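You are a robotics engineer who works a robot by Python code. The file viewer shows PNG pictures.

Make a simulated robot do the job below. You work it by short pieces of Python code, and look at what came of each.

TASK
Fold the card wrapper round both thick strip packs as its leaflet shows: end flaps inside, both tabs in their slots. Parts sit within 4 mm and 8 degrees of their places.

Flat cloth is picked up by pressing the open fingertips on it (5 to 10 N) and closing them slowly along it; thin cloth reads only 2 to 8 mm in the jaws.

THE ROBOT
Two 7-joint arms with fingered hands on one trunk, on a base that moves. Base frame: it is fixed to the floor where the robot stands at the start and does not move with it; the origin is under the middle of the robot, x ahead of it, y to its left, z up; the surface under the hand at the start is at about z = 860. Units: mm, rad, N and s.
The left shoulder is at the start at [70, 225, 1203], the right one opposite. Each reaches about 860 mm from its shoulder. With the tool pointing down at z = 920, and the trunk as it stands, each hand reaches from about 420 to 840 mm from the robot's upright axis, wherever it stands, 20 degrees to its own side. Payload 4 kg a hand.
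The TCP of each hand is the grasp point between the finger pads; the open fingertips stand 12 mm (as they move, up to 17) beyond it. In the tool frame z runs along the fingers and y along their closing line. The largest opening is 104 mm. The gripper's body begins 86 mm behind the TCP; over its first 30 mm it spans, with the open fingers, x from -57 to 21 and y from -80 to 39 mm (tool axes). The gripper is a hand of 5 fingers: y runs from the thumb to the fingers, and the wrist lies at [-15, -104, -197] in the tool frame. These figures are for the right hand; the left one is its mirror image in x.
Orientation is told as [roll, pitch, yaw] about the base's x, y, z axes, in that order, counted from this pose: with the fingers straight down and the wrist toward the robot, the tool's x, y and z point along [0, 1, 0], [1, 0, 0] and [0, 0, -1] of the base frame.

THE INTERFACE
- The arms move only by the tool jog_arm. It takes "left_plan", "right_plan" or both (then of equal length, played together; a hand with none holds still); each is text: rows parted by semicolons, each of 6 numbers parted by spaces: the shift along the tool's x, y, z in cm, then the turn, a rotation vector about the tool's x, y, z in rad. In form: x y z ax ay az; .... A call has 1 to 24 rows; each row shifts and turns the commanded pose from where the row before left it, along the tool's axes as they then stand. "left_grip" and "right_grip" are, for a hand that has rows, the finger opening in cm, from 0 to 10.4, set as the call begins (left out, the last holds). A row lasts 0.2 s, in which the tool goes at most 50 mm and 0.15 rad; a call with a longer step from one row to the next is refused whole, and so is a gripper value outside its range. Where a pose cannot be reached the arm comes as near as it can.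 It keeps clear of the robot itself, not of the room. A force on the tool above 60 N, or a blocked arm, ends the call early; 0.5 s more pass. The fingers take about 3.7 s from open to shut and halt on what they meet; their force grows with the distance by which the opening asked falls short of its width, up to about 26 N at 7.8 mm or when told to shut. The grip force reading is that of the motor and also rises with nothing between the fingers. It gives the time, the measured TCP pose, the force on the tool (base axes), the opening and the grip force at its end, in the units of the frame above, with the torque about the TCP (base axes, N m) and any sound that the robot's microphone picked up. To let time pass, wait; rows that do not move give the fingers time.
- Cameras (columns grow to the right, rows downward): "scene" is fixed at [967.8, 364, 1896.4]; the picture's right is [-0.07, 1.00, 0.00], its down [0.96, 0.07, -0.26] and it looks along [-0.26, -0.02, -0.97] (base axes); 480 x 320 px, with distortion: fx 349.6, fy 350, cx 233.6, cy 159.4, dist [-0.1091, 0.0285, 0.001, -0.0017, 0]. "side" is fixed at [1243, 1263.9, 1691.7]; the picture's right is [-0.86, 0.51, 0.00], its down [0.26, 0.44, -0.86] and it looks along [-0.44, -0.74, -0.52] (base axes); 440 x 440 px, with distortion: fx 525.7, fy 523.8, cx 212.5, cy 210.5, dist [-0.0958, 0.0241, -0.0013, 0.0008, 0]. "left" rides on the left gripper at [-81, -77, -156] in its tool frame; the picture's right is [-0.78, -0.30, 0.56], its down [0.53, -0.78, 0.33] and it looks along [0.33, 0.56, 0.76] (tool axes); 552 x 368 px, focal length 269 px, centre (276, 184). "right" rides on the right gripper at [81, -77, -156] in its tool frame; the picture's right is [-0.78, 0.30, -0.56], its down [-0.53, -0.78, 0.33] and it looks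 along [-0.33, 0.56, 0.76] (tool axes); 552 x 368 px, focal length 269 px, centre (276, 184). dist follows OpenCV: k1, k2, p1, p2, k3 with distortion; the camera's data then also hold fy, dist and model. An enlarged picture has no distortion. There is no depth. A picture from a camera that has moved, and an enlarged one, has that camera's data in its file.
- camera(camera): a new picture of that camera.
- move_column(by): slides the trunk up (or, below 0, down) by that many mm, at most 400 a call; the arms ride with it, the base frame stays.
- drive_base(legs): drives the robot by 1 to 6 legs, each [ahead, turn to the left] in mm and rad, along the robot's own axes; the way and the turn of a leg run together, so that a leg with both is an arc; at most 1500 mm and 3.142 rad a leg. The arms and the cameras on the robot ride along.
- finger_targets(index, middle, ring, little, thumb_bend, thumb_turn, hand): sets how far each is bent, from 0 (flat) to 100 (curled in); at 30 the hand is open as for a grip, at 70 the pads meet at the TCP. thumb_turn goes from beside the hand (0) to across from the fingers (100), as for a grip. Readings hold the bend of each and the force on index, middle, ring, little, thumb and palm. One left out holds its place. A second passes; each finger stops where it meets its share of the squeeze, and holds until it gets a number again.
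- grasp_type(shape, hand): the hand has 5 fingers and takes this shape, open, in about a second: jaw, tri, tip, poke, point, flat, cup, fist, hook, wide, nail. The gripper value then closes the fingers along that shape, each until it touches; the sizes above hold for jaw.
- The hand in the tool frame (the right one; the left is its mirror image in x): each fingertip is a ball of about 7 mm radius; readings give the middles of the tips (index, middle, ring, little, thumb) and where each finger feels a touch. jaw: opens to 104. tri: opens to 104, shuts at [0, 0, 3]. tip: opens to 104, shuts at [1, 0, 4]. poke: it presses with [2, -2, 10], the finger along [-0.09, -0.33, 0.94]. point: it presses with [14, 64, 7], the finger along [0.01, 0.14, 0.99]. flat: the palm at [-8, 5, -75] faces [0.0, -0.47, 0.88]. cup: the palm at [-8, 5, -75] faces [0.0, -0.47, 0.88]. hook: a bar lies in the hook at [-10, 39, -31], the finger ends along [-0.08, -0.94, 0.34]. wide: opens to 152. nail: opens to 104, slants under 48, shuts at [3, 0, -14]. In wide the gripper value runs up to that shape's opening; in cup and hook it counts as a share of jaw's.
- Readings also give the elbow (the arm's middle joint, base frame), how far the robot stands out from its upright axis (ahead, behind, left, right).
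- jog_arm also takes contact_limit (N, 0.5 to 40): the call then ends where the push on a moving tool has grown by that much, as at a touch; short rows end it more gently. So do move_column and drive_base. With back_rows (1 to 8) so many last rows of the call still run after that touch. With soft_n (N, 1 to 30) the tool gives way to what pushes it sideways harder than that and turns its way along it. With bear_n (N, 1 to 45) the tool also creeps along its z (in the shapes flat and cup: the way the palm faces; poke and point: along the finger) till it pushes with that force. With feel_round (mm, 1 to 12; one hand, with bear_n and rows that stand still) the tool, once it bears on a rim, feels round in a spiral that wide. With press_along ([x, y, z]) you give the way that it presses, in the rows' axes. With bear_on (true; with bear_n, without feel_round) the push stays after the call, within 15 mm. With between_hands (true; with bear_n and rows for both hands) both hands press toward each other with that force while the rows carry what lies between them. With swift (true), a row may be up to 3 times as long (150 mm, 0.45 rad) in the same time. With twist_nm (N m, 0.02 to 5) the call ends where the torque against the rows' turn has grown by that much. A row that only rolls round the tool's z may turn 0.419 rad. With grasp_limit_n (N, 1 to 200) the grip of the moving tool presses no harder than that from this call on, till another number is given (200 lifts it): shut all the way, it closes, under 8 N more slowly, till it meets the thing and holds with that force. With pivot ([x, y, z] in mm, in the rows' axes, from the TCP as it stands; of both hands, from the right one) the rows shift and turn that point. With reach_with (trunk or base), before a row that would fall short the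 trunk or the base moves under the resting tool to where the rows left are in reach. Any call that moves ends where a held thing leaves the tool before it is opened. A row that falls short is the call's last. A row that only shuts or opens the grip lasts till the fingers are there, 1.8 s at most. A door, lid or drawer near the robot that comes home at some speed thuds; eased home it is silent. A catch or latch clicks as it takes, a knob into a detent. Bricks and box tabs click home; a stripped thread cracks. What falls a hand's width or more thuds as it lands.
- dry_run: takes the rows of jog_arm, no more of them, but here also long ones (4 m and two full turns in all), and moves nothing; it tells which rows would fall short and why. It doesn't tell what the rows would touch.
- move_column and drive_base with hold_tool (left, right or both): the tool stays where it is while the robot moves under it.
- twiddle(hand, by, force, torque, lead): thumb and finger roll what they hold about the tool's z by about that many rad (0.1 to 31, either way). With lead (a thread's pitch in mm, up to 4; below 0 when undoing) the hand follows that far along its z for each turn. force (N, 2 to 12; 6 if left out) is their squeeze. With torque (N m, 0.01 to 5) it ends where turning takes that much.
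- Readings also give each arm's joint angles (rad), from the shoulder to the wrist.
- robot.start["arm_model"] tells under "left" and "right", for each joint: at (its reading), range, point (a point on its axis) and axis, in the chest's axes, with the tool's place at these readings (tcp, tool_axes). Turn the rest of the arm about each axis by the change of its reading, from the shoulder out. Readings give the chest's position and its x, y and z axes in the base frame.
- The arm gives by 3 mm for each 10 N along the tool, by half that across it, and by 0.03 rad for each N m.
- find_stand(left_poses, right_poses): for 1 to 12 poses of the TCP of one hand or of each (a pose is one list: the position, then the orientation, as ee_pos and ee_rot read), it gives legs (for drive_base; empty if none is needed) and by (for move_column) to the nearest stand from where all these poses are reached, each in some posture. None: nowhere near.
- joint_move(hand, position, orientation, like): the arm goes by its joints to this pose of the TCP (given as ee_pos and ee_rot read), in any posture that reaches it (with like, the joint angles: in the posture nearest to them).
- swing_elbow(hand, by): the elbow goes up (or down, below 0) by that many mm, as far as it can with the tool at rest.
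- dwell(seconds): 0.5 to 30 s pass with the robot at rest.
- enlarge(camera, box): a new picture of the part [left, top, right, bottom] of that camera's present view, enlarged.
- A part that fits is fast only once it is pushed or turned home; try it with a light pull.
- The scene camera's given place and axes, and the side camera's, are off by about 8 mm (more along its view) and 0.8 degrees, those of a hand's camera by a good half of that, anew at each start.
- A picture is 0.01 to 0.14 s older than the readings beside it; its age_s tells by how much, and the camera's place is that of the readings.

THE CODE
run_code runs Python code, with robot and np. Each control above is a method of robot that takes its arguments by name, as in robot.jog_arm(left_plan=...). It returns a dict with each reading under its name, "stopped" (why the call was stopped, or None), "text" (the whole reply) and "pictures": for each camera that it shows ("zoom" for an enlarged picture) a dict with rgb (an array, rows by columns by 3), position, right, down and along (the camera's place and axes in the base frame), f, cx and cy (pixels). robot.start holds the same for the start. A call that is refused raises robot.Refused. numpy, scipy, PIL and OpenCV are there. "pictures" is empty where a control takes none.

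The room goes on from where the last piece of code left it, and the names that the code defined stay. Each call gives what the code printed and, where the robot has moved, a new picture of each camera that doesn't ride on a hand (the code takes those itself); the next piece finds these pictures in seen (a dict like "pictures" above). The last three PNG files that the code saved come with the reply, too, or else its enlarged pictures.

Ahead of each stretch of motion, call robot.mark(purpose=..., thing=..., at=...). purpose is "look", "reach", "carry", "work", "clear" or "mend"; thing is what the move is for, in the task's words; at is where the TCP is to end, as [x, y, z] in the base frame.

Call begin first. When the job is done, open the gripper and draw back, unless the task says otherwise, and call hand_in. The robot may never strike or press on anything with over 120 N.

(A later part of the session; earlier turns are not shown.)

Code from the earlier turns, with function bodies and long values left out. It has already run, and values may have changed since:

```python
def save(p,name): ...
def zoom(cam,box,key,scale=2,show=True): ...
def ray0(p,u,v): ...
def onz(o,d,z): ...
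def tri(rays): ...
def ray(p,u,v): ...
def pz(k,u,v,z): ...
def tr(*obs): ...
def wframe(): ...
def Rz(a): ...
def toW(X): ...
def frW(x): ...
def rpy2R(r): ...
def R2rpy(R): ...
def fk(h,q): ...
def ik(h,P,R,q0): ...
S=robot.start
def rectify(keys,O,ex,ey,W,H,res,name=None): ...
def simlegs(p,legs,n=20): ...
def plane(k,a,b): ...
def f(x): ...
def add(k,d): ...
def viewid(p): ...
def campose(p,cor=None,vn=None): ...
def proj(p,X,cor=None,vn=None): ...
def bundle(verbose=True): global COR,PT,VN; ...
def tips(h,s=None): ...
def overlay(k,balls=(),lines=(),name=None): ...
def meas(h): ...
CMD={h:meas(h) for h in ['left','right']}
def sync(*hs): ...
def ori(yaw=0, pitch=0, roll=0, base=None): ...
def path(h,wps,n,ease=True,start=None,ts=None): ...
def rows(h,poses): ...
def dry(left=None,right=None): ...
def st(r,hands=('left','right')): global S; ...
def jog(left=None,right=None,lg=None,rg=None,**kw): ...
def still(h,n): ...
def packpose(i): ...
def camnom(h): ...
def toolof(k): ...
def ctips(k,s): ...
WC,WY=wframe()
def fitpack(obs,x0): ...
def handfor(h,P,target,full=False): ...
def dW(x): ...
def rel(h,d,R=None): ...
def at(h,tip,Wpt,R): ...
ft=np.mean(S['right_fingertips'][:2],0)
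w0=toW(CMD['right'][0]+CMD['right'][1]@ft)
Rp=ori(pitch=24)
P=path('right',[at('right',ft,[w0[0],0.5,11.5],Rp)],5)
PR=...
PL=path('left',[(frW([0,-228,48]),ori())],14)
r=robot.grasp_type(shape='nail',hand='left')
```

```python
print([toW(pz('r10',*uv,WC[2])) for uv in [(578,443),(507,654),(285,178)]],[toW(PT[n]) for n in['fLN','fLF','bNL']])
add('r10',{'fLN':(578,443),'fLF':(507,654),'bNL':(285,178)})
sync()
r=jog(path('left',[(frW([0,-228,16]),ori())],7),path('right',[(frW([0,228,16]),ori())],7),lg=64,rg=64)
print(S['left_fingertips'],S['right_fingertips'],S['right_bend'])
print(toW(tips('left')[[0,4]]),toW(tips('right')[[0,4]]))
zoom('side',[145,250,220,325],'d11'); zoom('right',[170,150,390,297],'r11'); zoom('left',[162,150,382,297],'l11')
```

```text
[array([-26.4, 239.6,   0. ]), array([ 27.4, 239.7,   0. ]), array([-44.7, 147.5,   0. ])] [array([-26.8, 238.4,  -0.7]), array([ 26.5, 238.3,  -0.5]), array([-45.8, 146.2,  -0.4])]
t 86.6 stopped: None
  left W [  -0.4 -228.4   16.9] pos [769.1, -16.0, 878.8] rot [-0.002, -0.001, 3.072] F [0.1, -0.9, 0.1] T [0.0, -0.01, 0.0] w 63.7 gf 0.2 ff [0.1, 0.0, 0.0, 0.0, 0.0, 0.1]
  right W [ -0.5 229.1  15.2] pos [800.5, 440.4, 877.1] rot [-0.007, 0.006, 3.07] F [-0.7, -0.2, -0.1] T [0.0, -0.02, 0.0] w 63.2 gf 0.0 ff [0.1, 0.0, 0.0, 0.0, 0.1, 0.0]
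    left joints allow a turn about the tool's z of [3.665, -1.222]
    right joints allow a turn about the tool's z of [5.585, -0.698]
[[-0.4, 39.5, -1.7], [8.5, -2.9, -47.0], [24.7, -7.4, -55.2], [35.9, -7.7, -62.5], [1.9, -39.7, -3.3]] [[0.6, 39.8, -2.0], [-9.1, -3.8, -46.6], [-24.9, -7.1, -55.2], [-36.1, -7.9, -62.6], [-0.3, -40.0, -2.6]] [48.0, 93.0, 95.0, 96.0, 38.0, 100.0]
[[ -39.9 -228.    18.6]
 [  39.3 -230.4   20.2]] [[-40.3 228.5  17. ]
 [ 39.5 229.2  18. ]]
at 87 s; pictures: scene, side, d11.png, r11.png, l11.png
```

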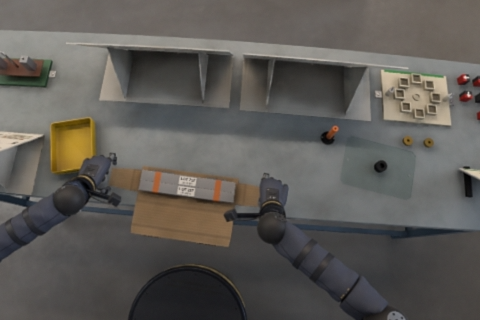

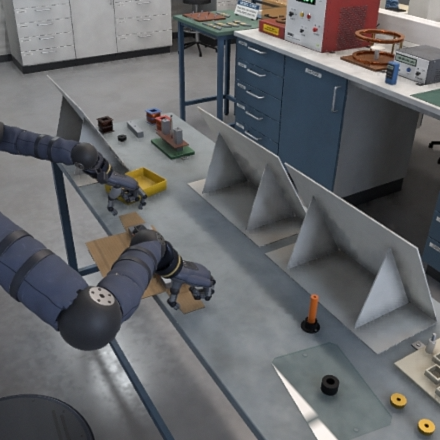

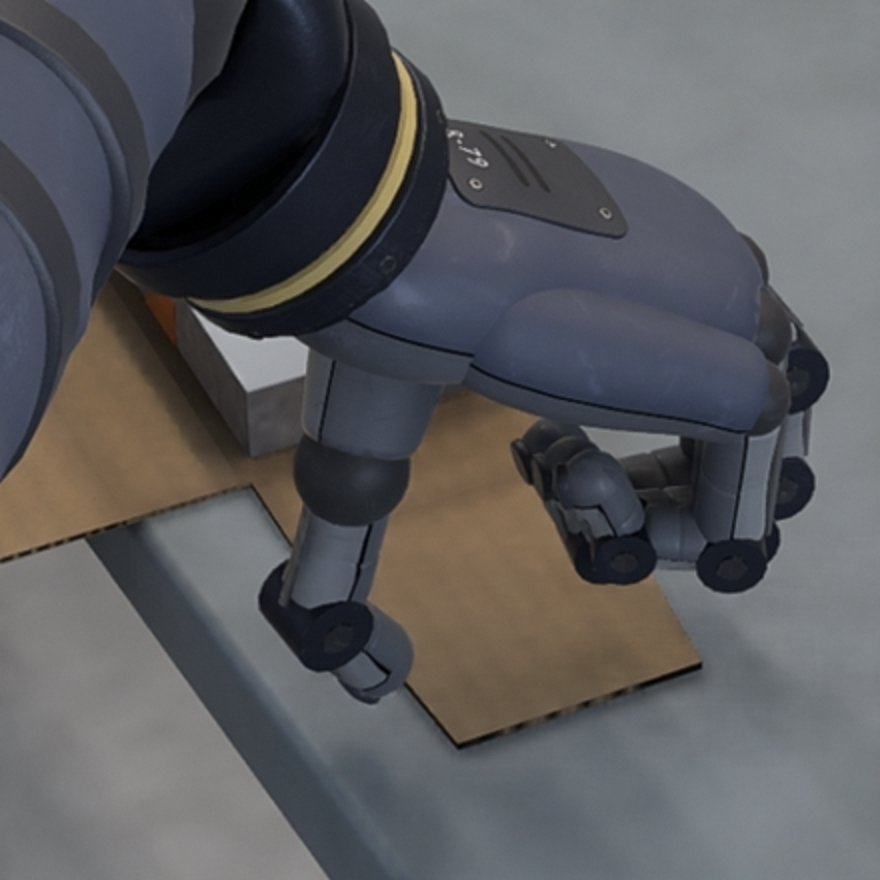

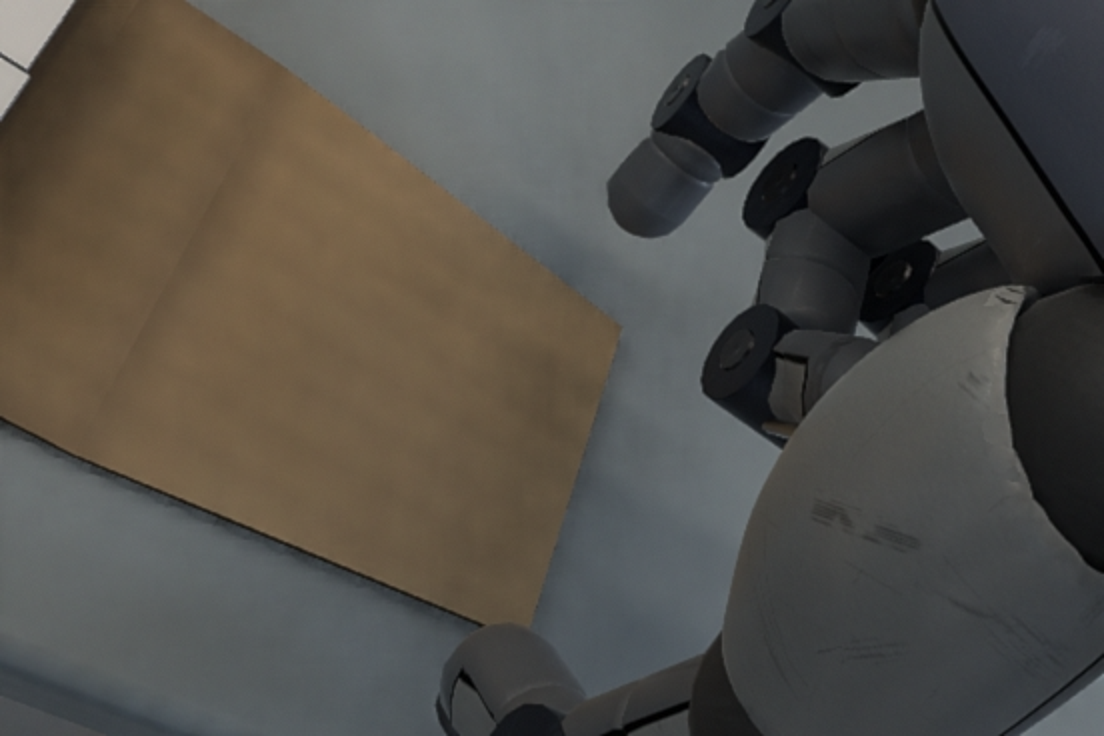

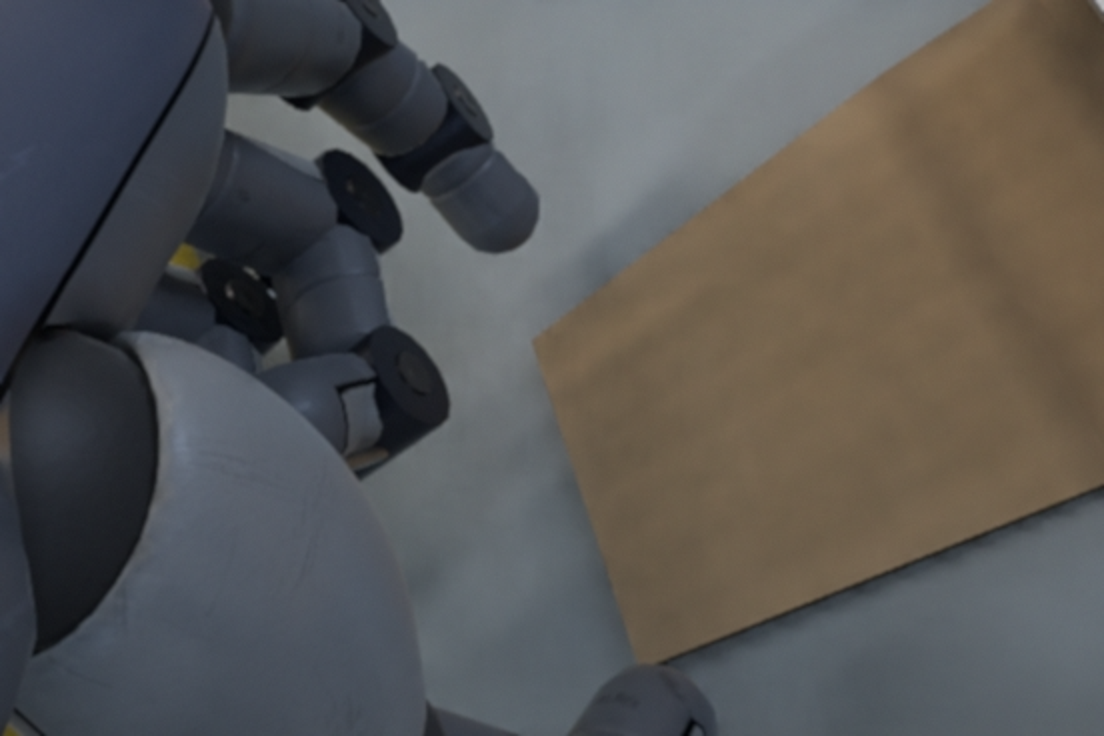

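```python
PL=path('left',[(frW([0,-226,7]),None)],2); PR=path('right',[(frW([0.5,226,7]),None)],2)
r=jog(PL+[PL[-1]]*5,PR+[PR[-1]]*5,bear_n=3)
print(toW(tips('left')[[0,4]]),toW(tips('right')[[0,4]]))
r=jog(still('left',10),still('right',10),lg=0,rg=0,bear_n=3,grasp_limit_n=5)
print(S['left_fingertips'],S['right_fingertips'],S['right_bend'])
print(toW(tips('left')[[0,4]]),toW(tips('right')[[0,4]]))
zoom('side',[145,250,220,325],'d11'); zoom('right',[170,150,390,297],'r11'); zoom('left',[162,150,382,297],'l11')
```

```text
t 88.2 stopped: None
  left W [   0.2 -224.7    4. ] pos [769.9, -12.3, 865.9] rot [-0.002, -0.001, 3.07] F [0.1, 0.0, 2.4] T [0.01, -0.11, -0.06] w 63.9 gf 0.1 ff [0.0, 0.0, 0.0, 0.1, 2.8, 0.0]
  right W [  0.3 225.8   4.1] pos [801.0, 437.1, 866.0] rot [-0.007, 0.004, 3.072] F [0.1, -0.1, 3.4] T [-0.01, -0.03, 0.01] w 63.7 gf 0.0 ff [1.6, 0.0, 0.0, 0.1, 1.9, 0.0]
    left_mean force [0.17, -0.29, 2.81]
    left_touch [None, None, None, None, [3.5, -41.5, 6.5]]
    right_mean force [-0.2, 0.36, 2.79]
    right_touch [[3.2, 39.6, 6.0], None, None, None, [-4.5, -41.2, 6.3]]
    left joints allow a turn about the tool's z of [3.665, -1.222]
    right joints allow a turn about the tool's z of [5.934, -0.698]
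[[ -39.3 -224.2    5.7]
 [  40.9 -225.     6.6]] [[-39.6 225.2   5.9]
 [ 39.9 226.4   7.6]]
t 92.9 stopped: None
  left W [  -2.3 -225.2   -6.8] pos [767.4, -12.6, 855.1] rot [-0.003, -0.009, 3.07] F [-1.3, 1.5, 3.8] T [0.02, 0.03, 0.01] w 0.1 gf 3.0 ff [5.7, 0.0, 0.0, 0.1, 0.0, 0.0]
  right W [  0.2 224.9  -6.2] pos [800.9, 436.2, 855.7] rot [-0.007, 0.001, 3.072] F [-0.3, -0.9, 2.7] T [-0.02, 0.0, -0.03] w 0.0 gf 3.2 ff [4.1, 0.1, 0.1, 0.1, 0.0, 0.1]
    left_mean force [-0.23, -0.01, 0.4]
    left_touch [[-6.4, 3.5, -9.1], None, None, None, None]
    right_mean force [0.0, 0.06, 0.6]
    right_touch [[5.4, 3.6, -11.3], None, None, None, None]
    left joints allow a turn about the tool's z of [3.665, -1.396]
    right joints allow a turn about the tool's z of [5.934, -0.698]
[[-4.6, 3.1, -13.9], [8.7, -3.3, -52.7], [25.5, -5.6, -60.6], [36.8, -6.1, -66.5], [-2.1, -8.1, -15.0]] [[4.2, 3.5, -13.7], [-9.0, -3.9, -52.7], [-24.7, -5.2, -59.9], [-36.2, -7.1, -65.4], [1.8, -8.3, -15.5]] [76.0, 97.0, 98.0, 100.0, 50.0, 100.0]
[[  -5.3 -220.6    7.1]
 [   5.9 -223.1    8.1]] [[ -3.3 220.6   7.5]
 [  8.5 223.    9.3]]
at 93 s; pictures: scene, side, d11.png, r11.png, l11.png
```

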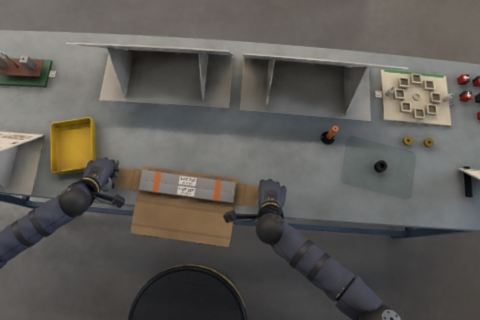

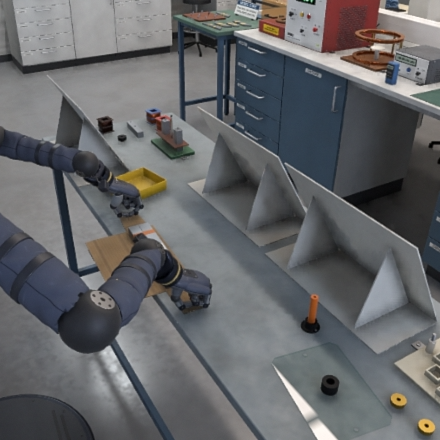

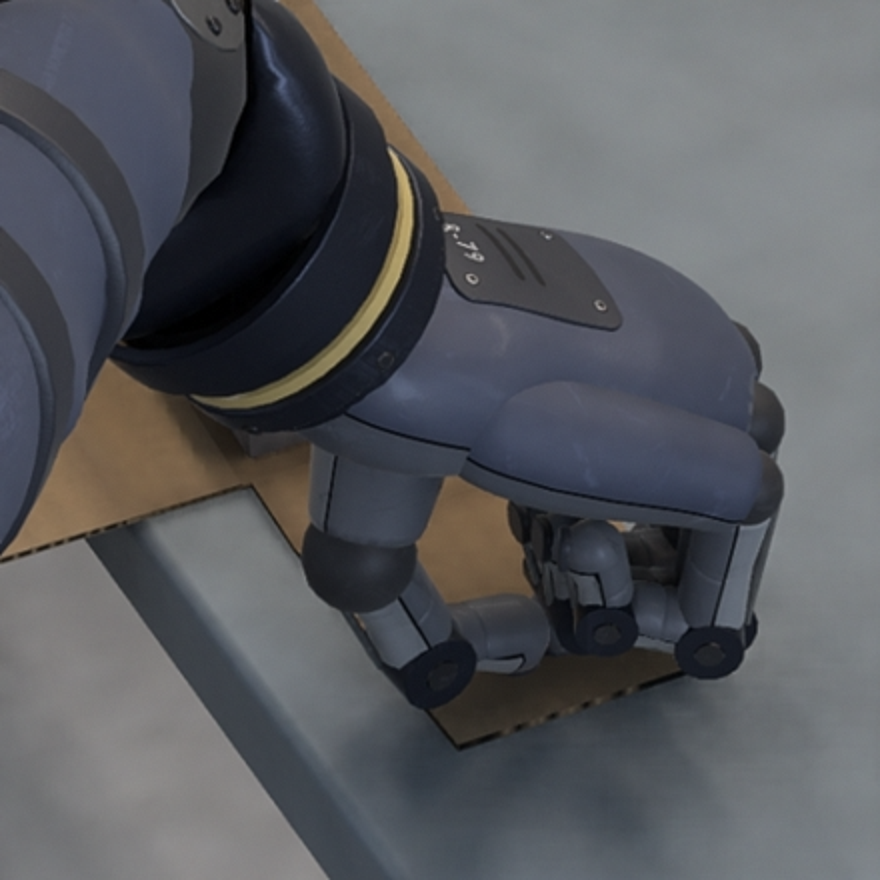

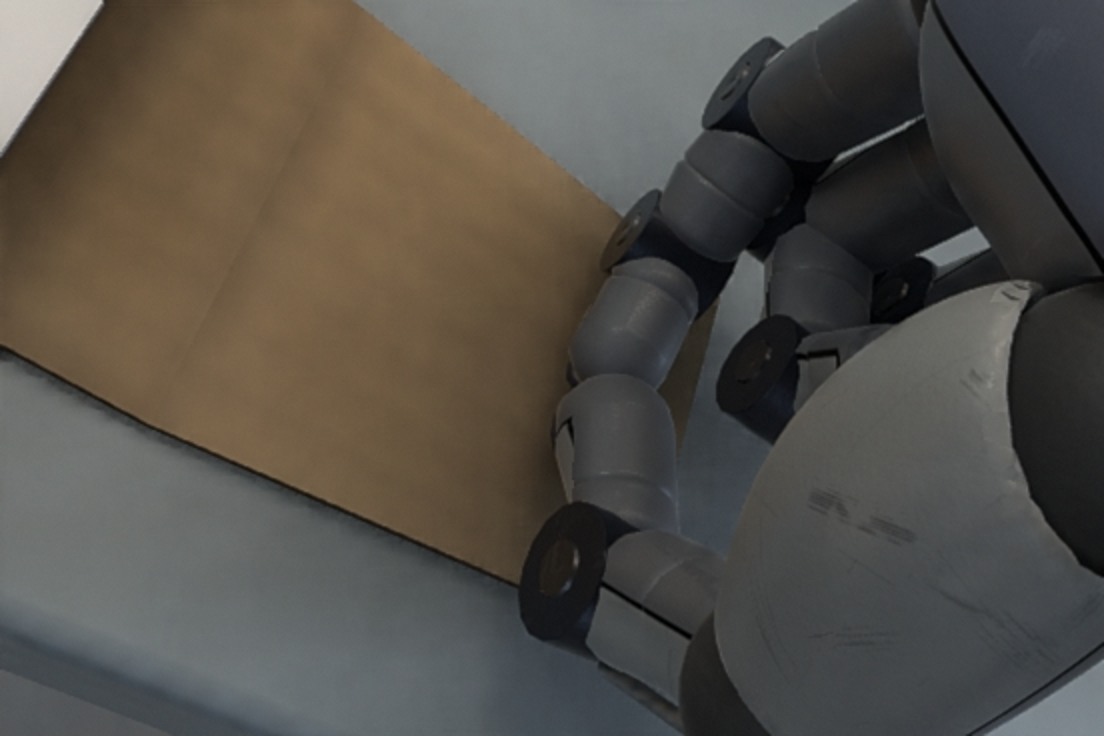

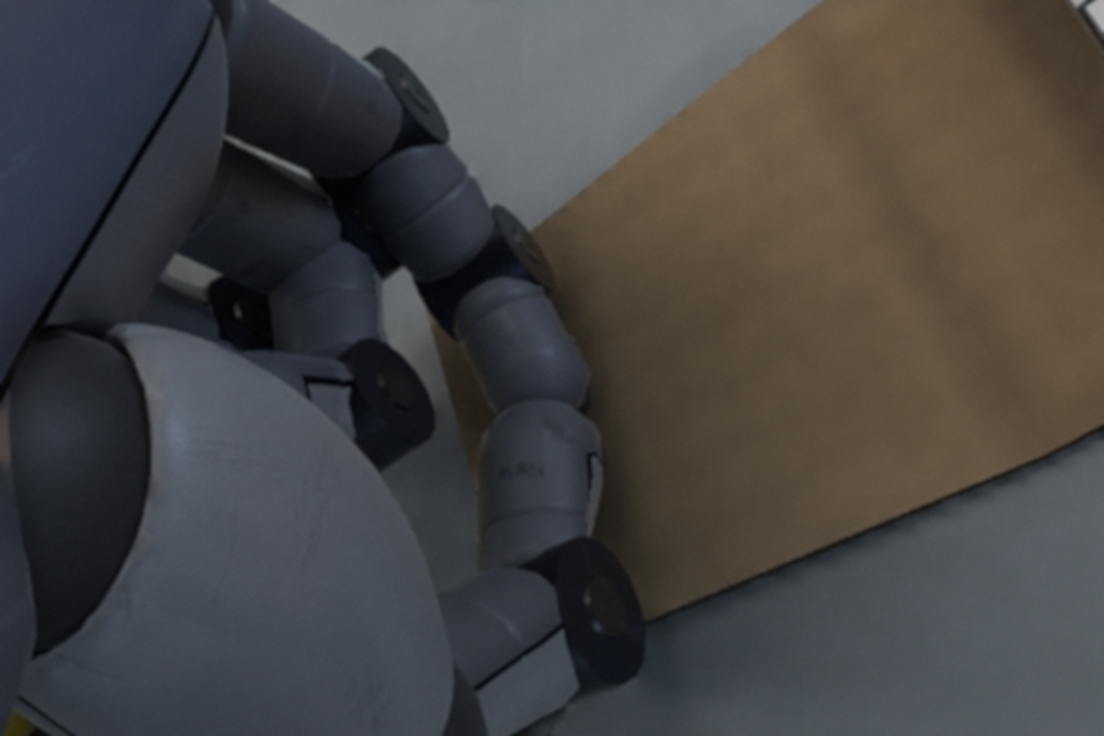

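```python
robot.mark(purpose='mend',thing='end flaps',at=[float(x) for x in frW([0,222,0])])
PL=path('left',[(frW([-0.3,-223,7.5]),ori())],3); PR=path('right',[(frW([0.5,223,7.5]),ori())],3)
r=jog(PL+[PL[-1]]*8,PR+[PR[-1]]*8,lg=53,rg=53,grasp_limit_n=8)
print(S['left_fingertips'],S['right_fingertips'],S['right_bend'])
print(toW(tips('left')[[0,4]]),toW(tips('right')[[0,4]]))
zoom('side',[145,250,220,325],'d11'); zoom('right',[190,170,370,290],'r11'); zoom('left',[182,170,362,290],'l11')
```

```text
t 95.1 stopped: None
  left W [   0.9 -223.3    4.3] pos [770.7, -11.0, 866.2] rot [0.003, 0.009, 3.076] F [-0.2, -0.7, 0.2] T [0.01, 0.01, 0.06] w 53.6 gf 0.1 ff [0.1, 0.0, 0.1, 0.0, 0.0, 0.0]
  right W [  0.3 223.5   4.5] pos [800.9, 434.8, 866.4] rot [0.003, -0.002, 3.072] F [-0.5, 0.6, 0.1] T [0.0, 0.0, 0.0] w 52.8 gf 0.0 ff [0.0, 0.0, 0.0, 0.0, 0.0, 0.0]
    left_mean force [-0.09, 0.04, -0.08]
    right_mean force [-0.01, 0.17, -0.11]
    left joints allow a turn about the tool's z of [3.665, -1.222]
    right joints allow a turn about the tool's z of [5.585, -0.698]
[[0.1, 33.7, -10.2], [9.2, -2.5, -46.5], [24.6, -6.3, -55.6], [35.4, -8.0, -62.4], [0.5, -33.4, -11.2]] [[-0.3, 34.2, -10.1], [-9.2, -4.0, -47.6], [-24.9, -7.9, -55.1], [-36.4, -8.0, -61.9], [-0.1, -33.2, -12.2]] [55.0, 93.0, 95.0, 96.0, 38.0, 100.0]
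[[ -32.9 -223.5   14.2]
 [  34.2 -223.7   15.8]] [[-33.9 223.8  14.7]
 [ 33.5 223.6  16.6]]
at 95 s; pictures: scene, side, d11.png, r11.png, l11.png
```

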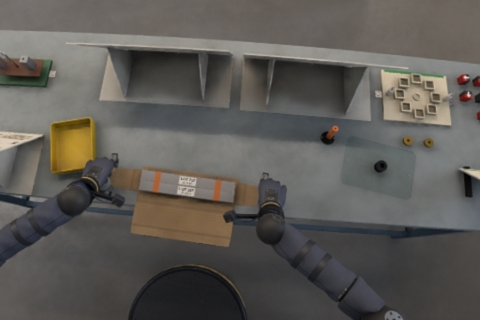

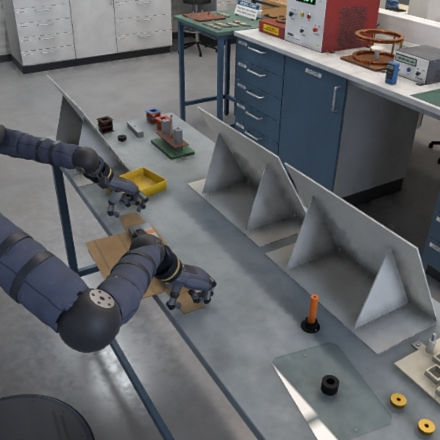

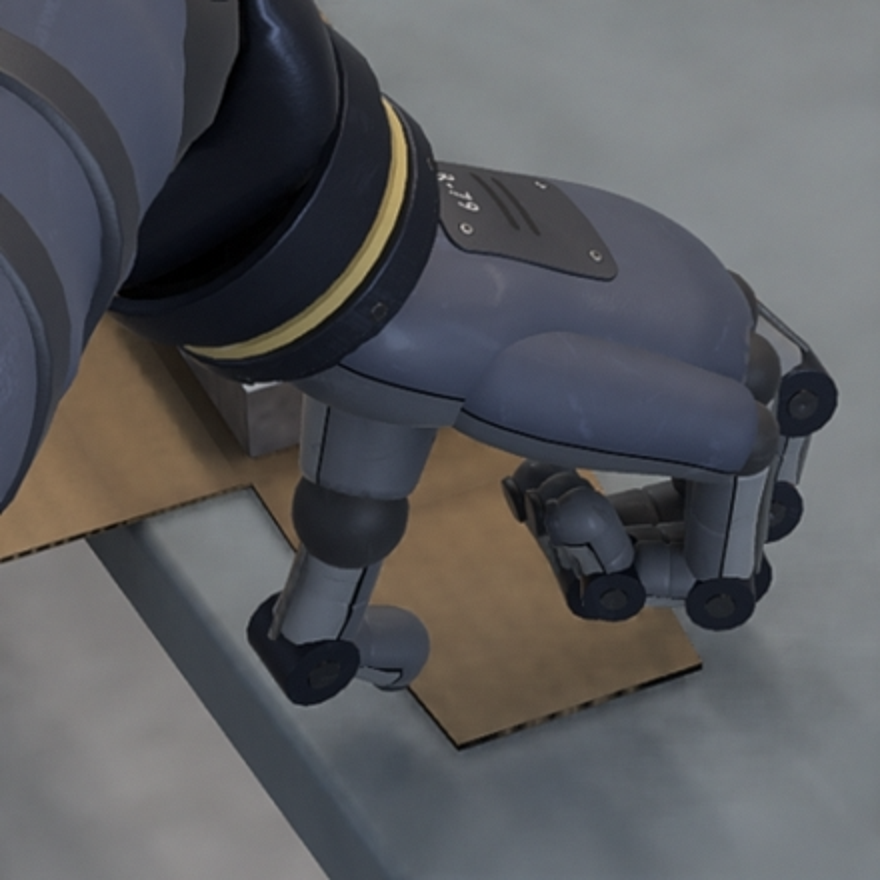

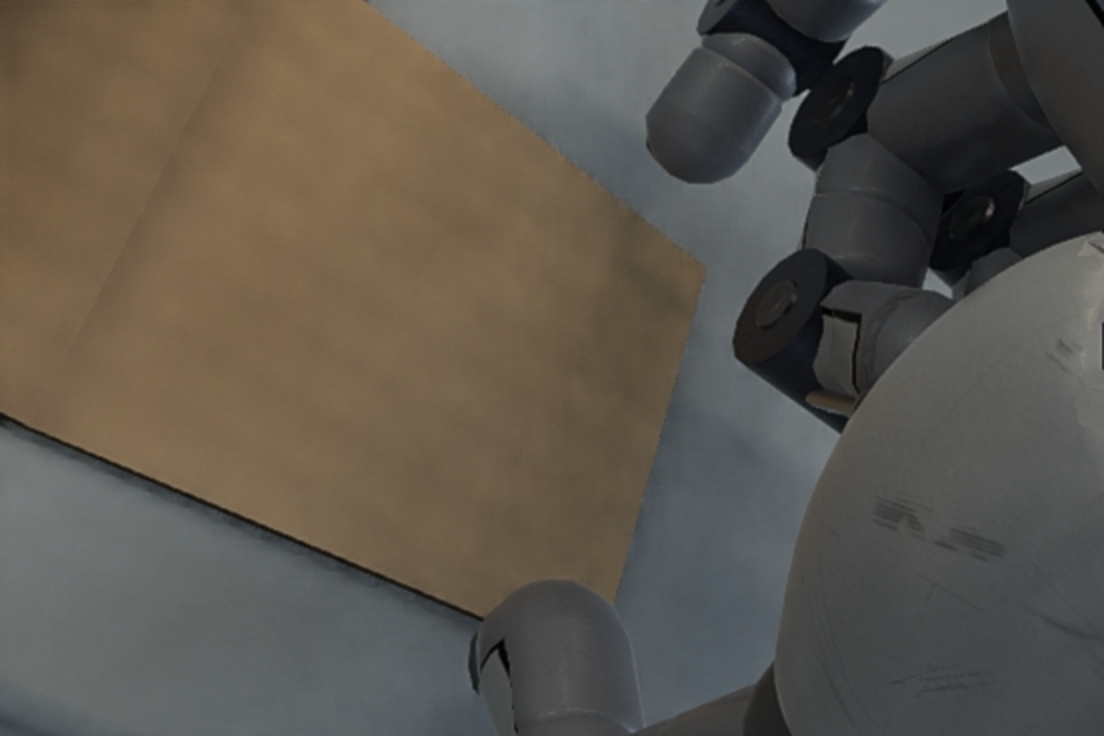

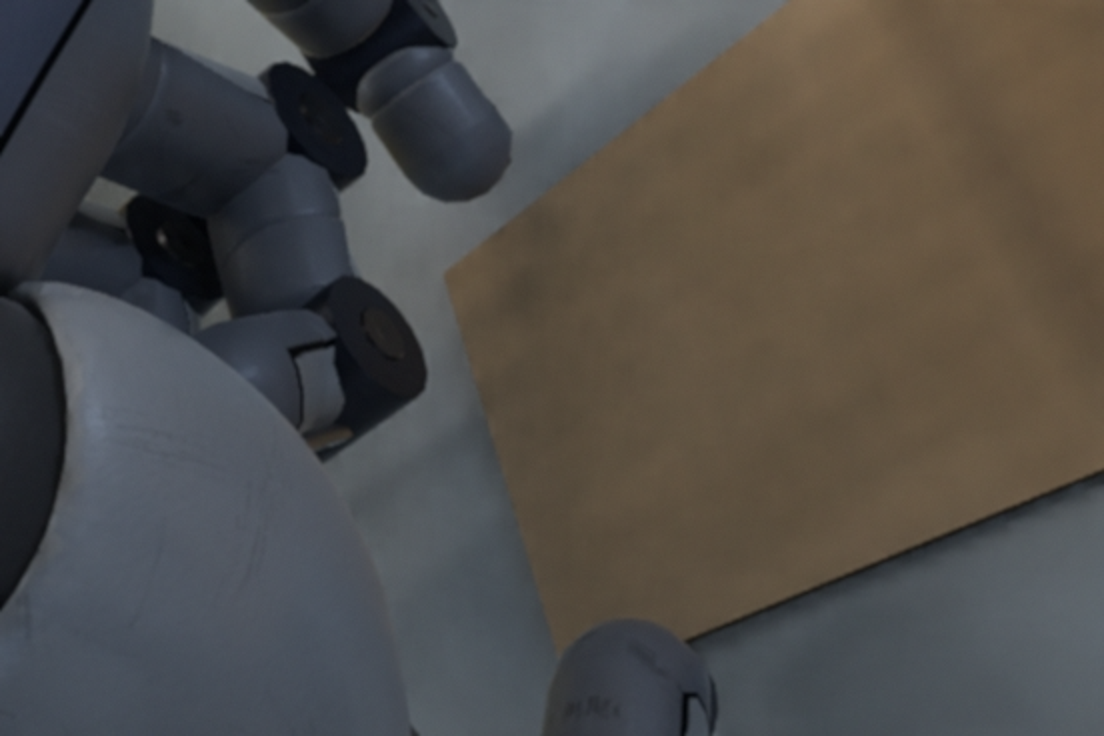

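```python
def touch(h):
    p,R=meas(h); return [None if t is None else toW(p+R@t).round(1).tolist() for t in S.get(h+'_touch',[])]
sync()
print(toW(pz('r11',706,267,WC[2])),toW(pz('l11',444,274,WC[2])))
PL=path('left',[(frW([0.3,-226,-2]),None)],2); PR=path('right',[(frW([1.0,226,-2]),None)],2)
r=jog(PL+[PL[-1]]*5,PR+[PR[-1]]*5,bear_n=6)
print(toW(tips('left')[[0,4]]),toW(tips('right')[[0,4]]),touch('left'),touch('right'))
zoom('side',[145,250,220,325],'d11'); zoom('right',[190,170,370,290],'r11'); zoom('left',[182,170,362,290],'l11')
```

```text
[-26.2 239.2   0. ] [ -25.2 -240.     0. ]
t 96.8 stopped: None
  left W [  -0.5 -225.5   -4.7] pos [769.2, -13.1, 857.2] rot [0.001, 0.002, 3.077] F [-0.7, -2.0, 4.7] T [0.02, 0.08, 0.02] w 53.0 gf 0.1 ff [3.9, 0.1, 0.0, 0.1, 1.1, 0.0]
  right W [  0.6 225.4  -3.3] pos [801.3, 436.7, 858.6] rot [0.006, -0.008, 3.073] F [0.5, 0.7, 7.3] T [-0.01, -0.03, 0.04] w 53.1 gf 0.1 ff [2.7, 0.0, 0.0, 0.1, 4.3, 0.0]
    left_mean force [-0.6, -0.34, 5.94]
    left_touch [[-4.0, 32.1, -3.1], None, None, None, [3.1, -31.0, -2.1]]
    right_mean force [0.73, -0.08, 6.35]
    right_touch [[4.1, 31.7, -2.1], None, None, None, [-4.4, -31.1, -1.8]]
    left joints allow a turn about the tool's z of [3.665, -1.745]
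    right joints allow a turn about the tool's z of [5.934, -0.698]
[[ -34.4 -226.7    6.4]
 [  32.9 -225.9    6.6]] [[-32.1 224.7   6.7]
 [ 35.4 225.7   7.4]] [[-32.6, -221.7, -1.7], None, None, None, [30.5, -228.5, -2.5]] [[-31.1, 221.3, -0.9], None, None, None, [31.7, 229.8, -1.8]]
at 97 s; pictures: scene, side, d11.png, r11.png, l11.png
```

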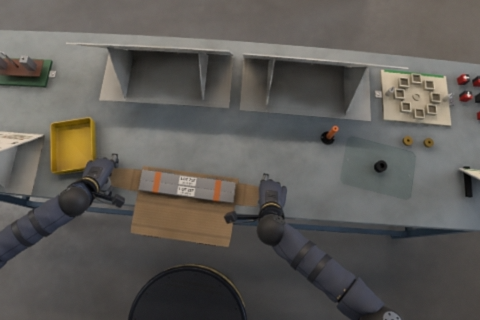

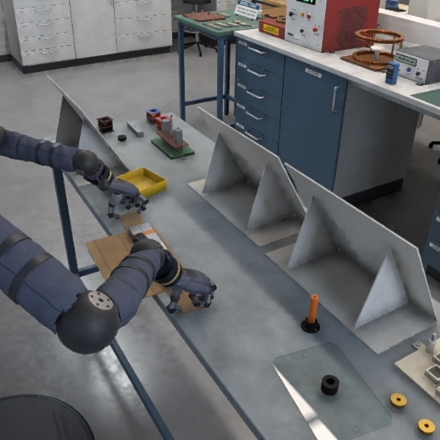

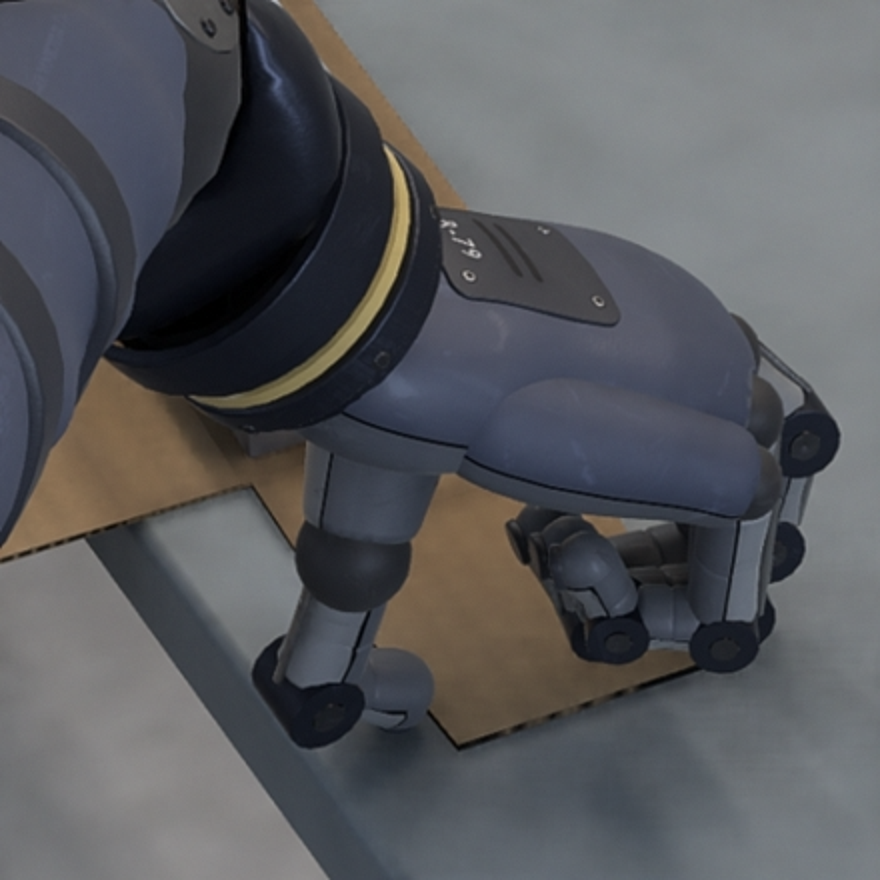

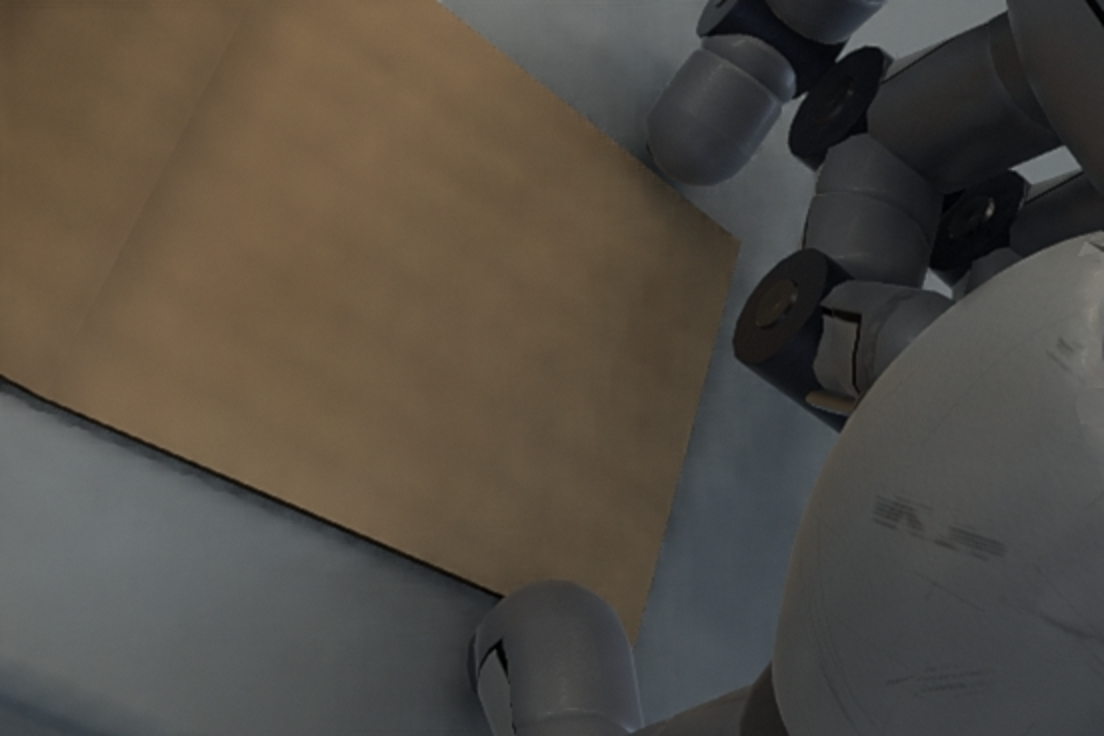

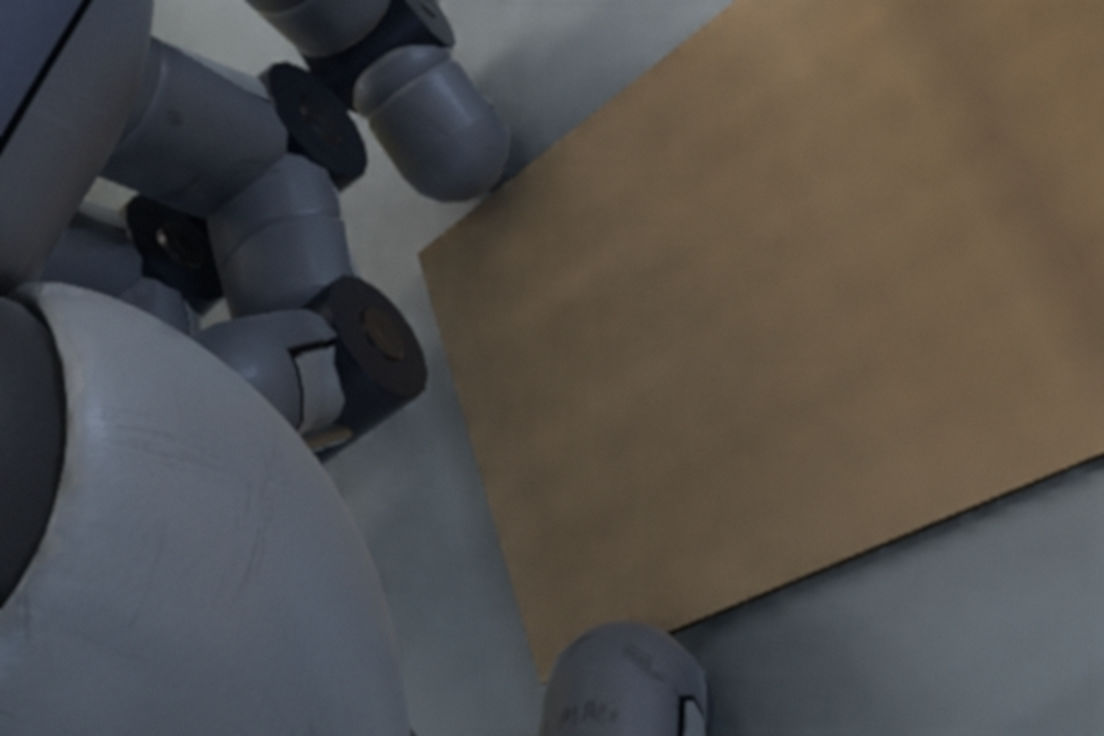

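```python
robot.mark(purpose='reach',thing='end flaps',at=[float(x) for x in frW([0,226,-6])])
PL=path('left',[rel('left',[0.6,0,-2])],1); PR=path('right',[rel('right',[0,0,-2])],1)
r=jog(PL*5,PR*5,lg=49,rg=49,bear_n=6)
print(S['left_fingertips'][::4],S['right_fingertips'][::4],touch('left'),touch('right'))
PL=path('left',[rel('left',[0,0,-.5])],1); PR=path('right',[rel('right',[0,0,-.5])],1)
r=jog(PL*5,PR*5,lg=38,rg=38,bear_n=4,grasp_limit_n=6)
print(S['left_fingertips'][::4],S['right_fingertips'][::4],touch('left'),touch('right'))
zoom('side',[145,250,220,325],'d11'); zoom('right',[190,170,370,290],'r11'); zoom('left',[182,170,362,290],'l11')
```

```text
t 98.3 stopped: None
  left W [  -0.3 -225.1   -3.5] pos [769.4, -12.7, 858.4] rot [0.001, 0.002, 3.077] F [-0.6, -0.2, 6.1] T [0.01, 0.07, 0.0] w 52.2 gf 7.9 ff [8.7, 0.0, 0.0, 0.0, 7.5, 0.0]
  right W [ -0.6 225.2  -5.1] pos [800.1, 436.6, 856.8] rot [0.006, -0.006, 3.074] F [0.1, 0.0, 2.6] T [0.02, 0.01, 0.04] w 50.6 gf 6.7 ff [7.0, 0.0, 0.0, 0.0, 7.0, 0.1]
    left_mean force [-0.76, -0.51, 5.95]
    left_touch [[1.0, 29.0, -5.4], None, None, None, [0.2, -27.7, -3.7]]
    right_mean force [-0.05, 0.22, 5.36]
    right_touch [[-2.5, 27.3, -4.4], None, None, None, [-0.8, -28.4, -5.5]]
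    left joints allow a turn about the tool's z of [3.665, -1.745]
    right joints allow a turn about the tool's z of [5.934, -0.698]
[[-1.6, 32.5, -10.3], [0.0, -30.3, -11.9]] [[1.4, 30.5, -12.4], [-0.1, -32.4, -12.6]] [[-29.3, -226.2, 1.8], None, None, None, [27.4, -225.2, 0.3]] [[-27.9, 227.7, -0.5], None, None, None, [27.8, 226.1, 0.2]]
t 99.5 stopped: None
  left W [  -0.1 -225.2   -3.8] pos [769.6, -12.8, 858.1] rot [0.002, 0.004, 3.077] F [-2.3, 0.3, 2.9] T [0.02, 0.09, 0.04] w 50.9 gf 6.4 ff [6.7, 0.1, 0.1, 0.1, 4.2, 0.0]
  right W [ -0.5 225.4  -5.4] pos [800.2, 436.8, 856.5] rot [0.004, -0.006, 3.072] F [0.3, 0.0, 5.7] T [0.02, 0.0, -0.03] w 50.4 gf 6.5 ff [5.5, 0.0, 0.0, 0.1, 8.0, 0.0]
    left_mean force [-1.39, -0.16, 4.39]
    left_touch [[0.8, 29.3, -5.5], None, None, None, [-0.5, -27.4, -3.9]]
    right_mean force [1.0, -0.15, 4.22]
    right_touch [[-0.4, 28.5, -6.0], None, None, None, [-0.1, -27.8, -5.3]]
    left joints allow a turn about the tool's z of [3.665, -1.745]
    right joints allow a turn about the tool's z of [5.934, -0.698]
[[-0.9, 32.1, -11.9], [0.0, -30.3, -11.9]] [[1.4, 30.5, -12.4], [-0.1, -32.4, -12.6]] [[-29.4, -226.1, 1.6], None, None, None, [27.3, -224.6, 0.2]] [[-29.0, 225.9, 0.8], None, None, None, [27.3, 225.5, -0.3]]
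at 100 s; pictures: scene, side, d11.png, r11.png, l11.png
```

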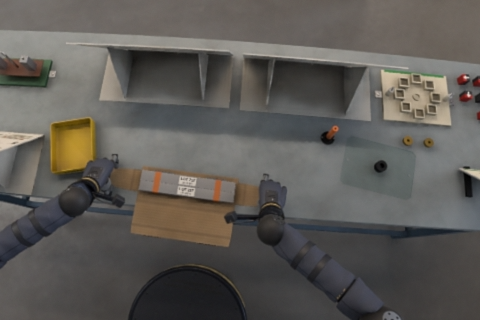

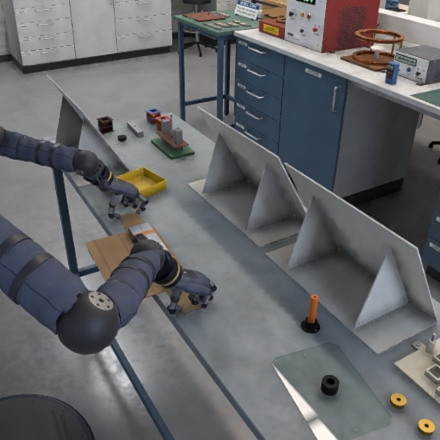

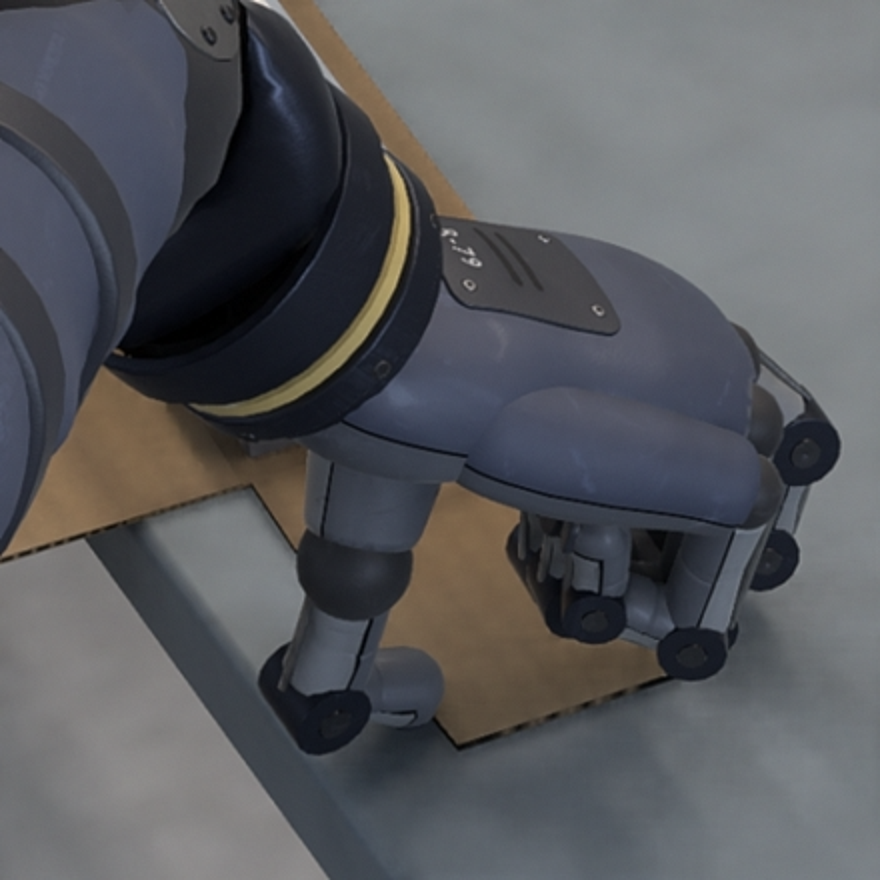

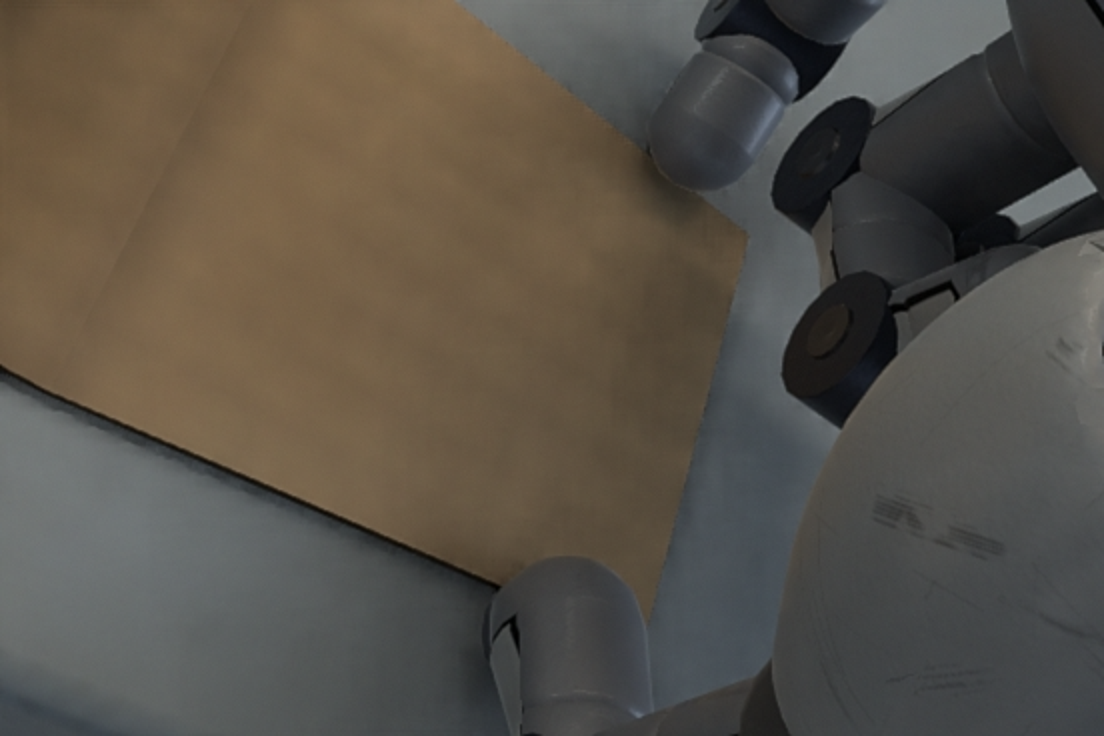

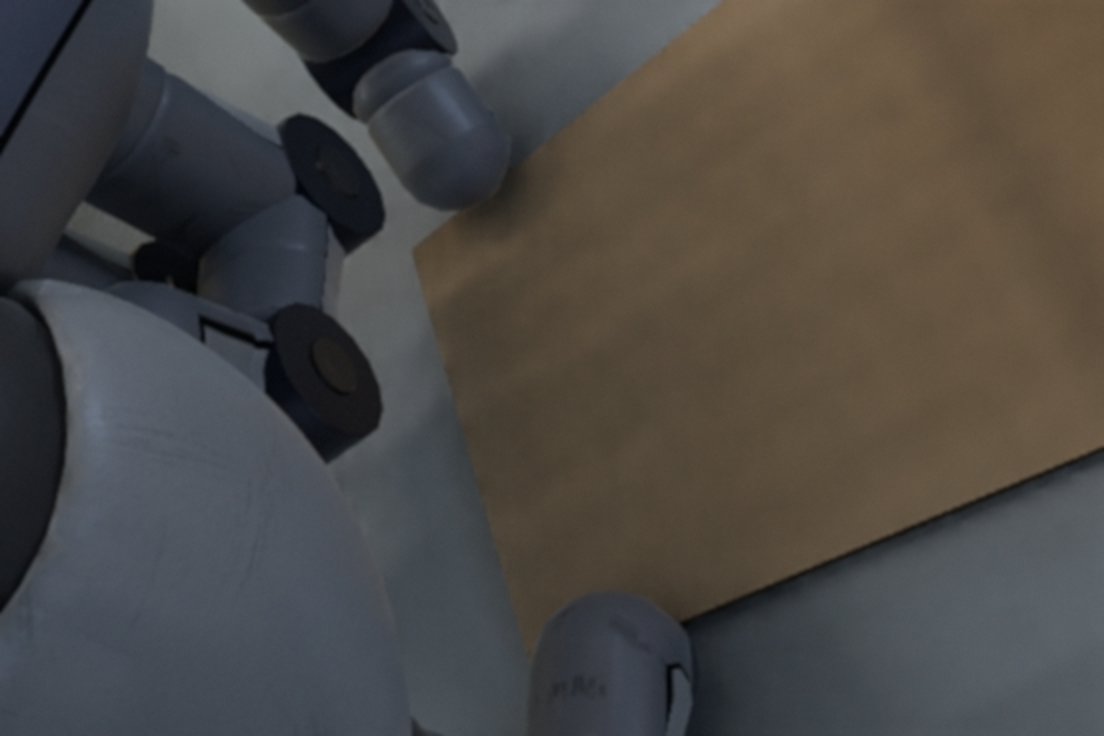

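```python
SG={'left':-1,'right':1}; U0={'left':0.0,'right':-0.2}
def flap_pose(h,v,z,R=None): return at(h,[0,0,-4.5],[U0[h],SG[h]*v,z],ori() if R is None else R)
def arc(h,a0,a1,n,r=79.7,c=(145.5,0.8)):
    return [flap_pose(h,c[0]+r*np.cos(a),c[1]+r*np.sin(a)) for a in np.radians(np.linspace(a0,a1,n+1)[1:])]
robot.mark(purpose='work',thing='end walls and end flaps, folded up',at=[float(x) for x in frW([0,146,76])])
r=jog(arc('left',0,40,8),arc('right',0,40,8))
print(S['left_fingertips'][::4],S['right_fingertips'][::4],touch('left'),touch('right'))
zoom('side',[130,220,230,320],'d12'); zoom('right',[110,130,380,310],'r12'); zoom('left',[172,130,442,310],'l12')
```

```text
t 101.7 stopped: stopped in row 8 (left hand): the held thing left the tool; the commanded pose is now the measured one
  left W [   1.1 -206.4   43.6] pos [772.1, 5.9, 905.5] rot [0.002, 0.009, 3.076] F [-0.2, -0.2, -0.6] T [0.03, -0.02, 0.02] w 39.1 gf 0.0 ff [0.0, 0.1, 0.1, 0.1, 0.0, 0.1]
  right W [ -0.6 207.5  44.1] pos [798.9, 418.9, 906.0] rot [0.004, 0.004, 3.072] F [-1.6, -0.5, -0.6] T [0.0, 0.05, 0.01] w 50.5 gf 5.9 ff [4.6, 0.1, 0.0, 0.0, 3.7, 0.0]
    right_touch [[-4.2, 28.3, -6.4], None, None, None, [-4.0, -27.1, -5.0]]
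    left joints allow a turn about the tool's z of [3.84, -1.047]
    right joints allow a turn about the tool's z of [5.411, -0.698]
    stopped in row 8 (left hand) the held thing left the tool; the commanded pose is now the measured one
[[-2.5, 24.9, -14.2], [-1.0, -27.9, -15.3]] [[1.2, 32.2, -12.3], [-0.1, -32.4, -12.6]] [] [[-28.9, 211.7, 50.4], None, None, None, [26.5, 211.5, 49.2]]
at 102 s; pictures: scene, side, d12.png, r12.png, l12.png
```

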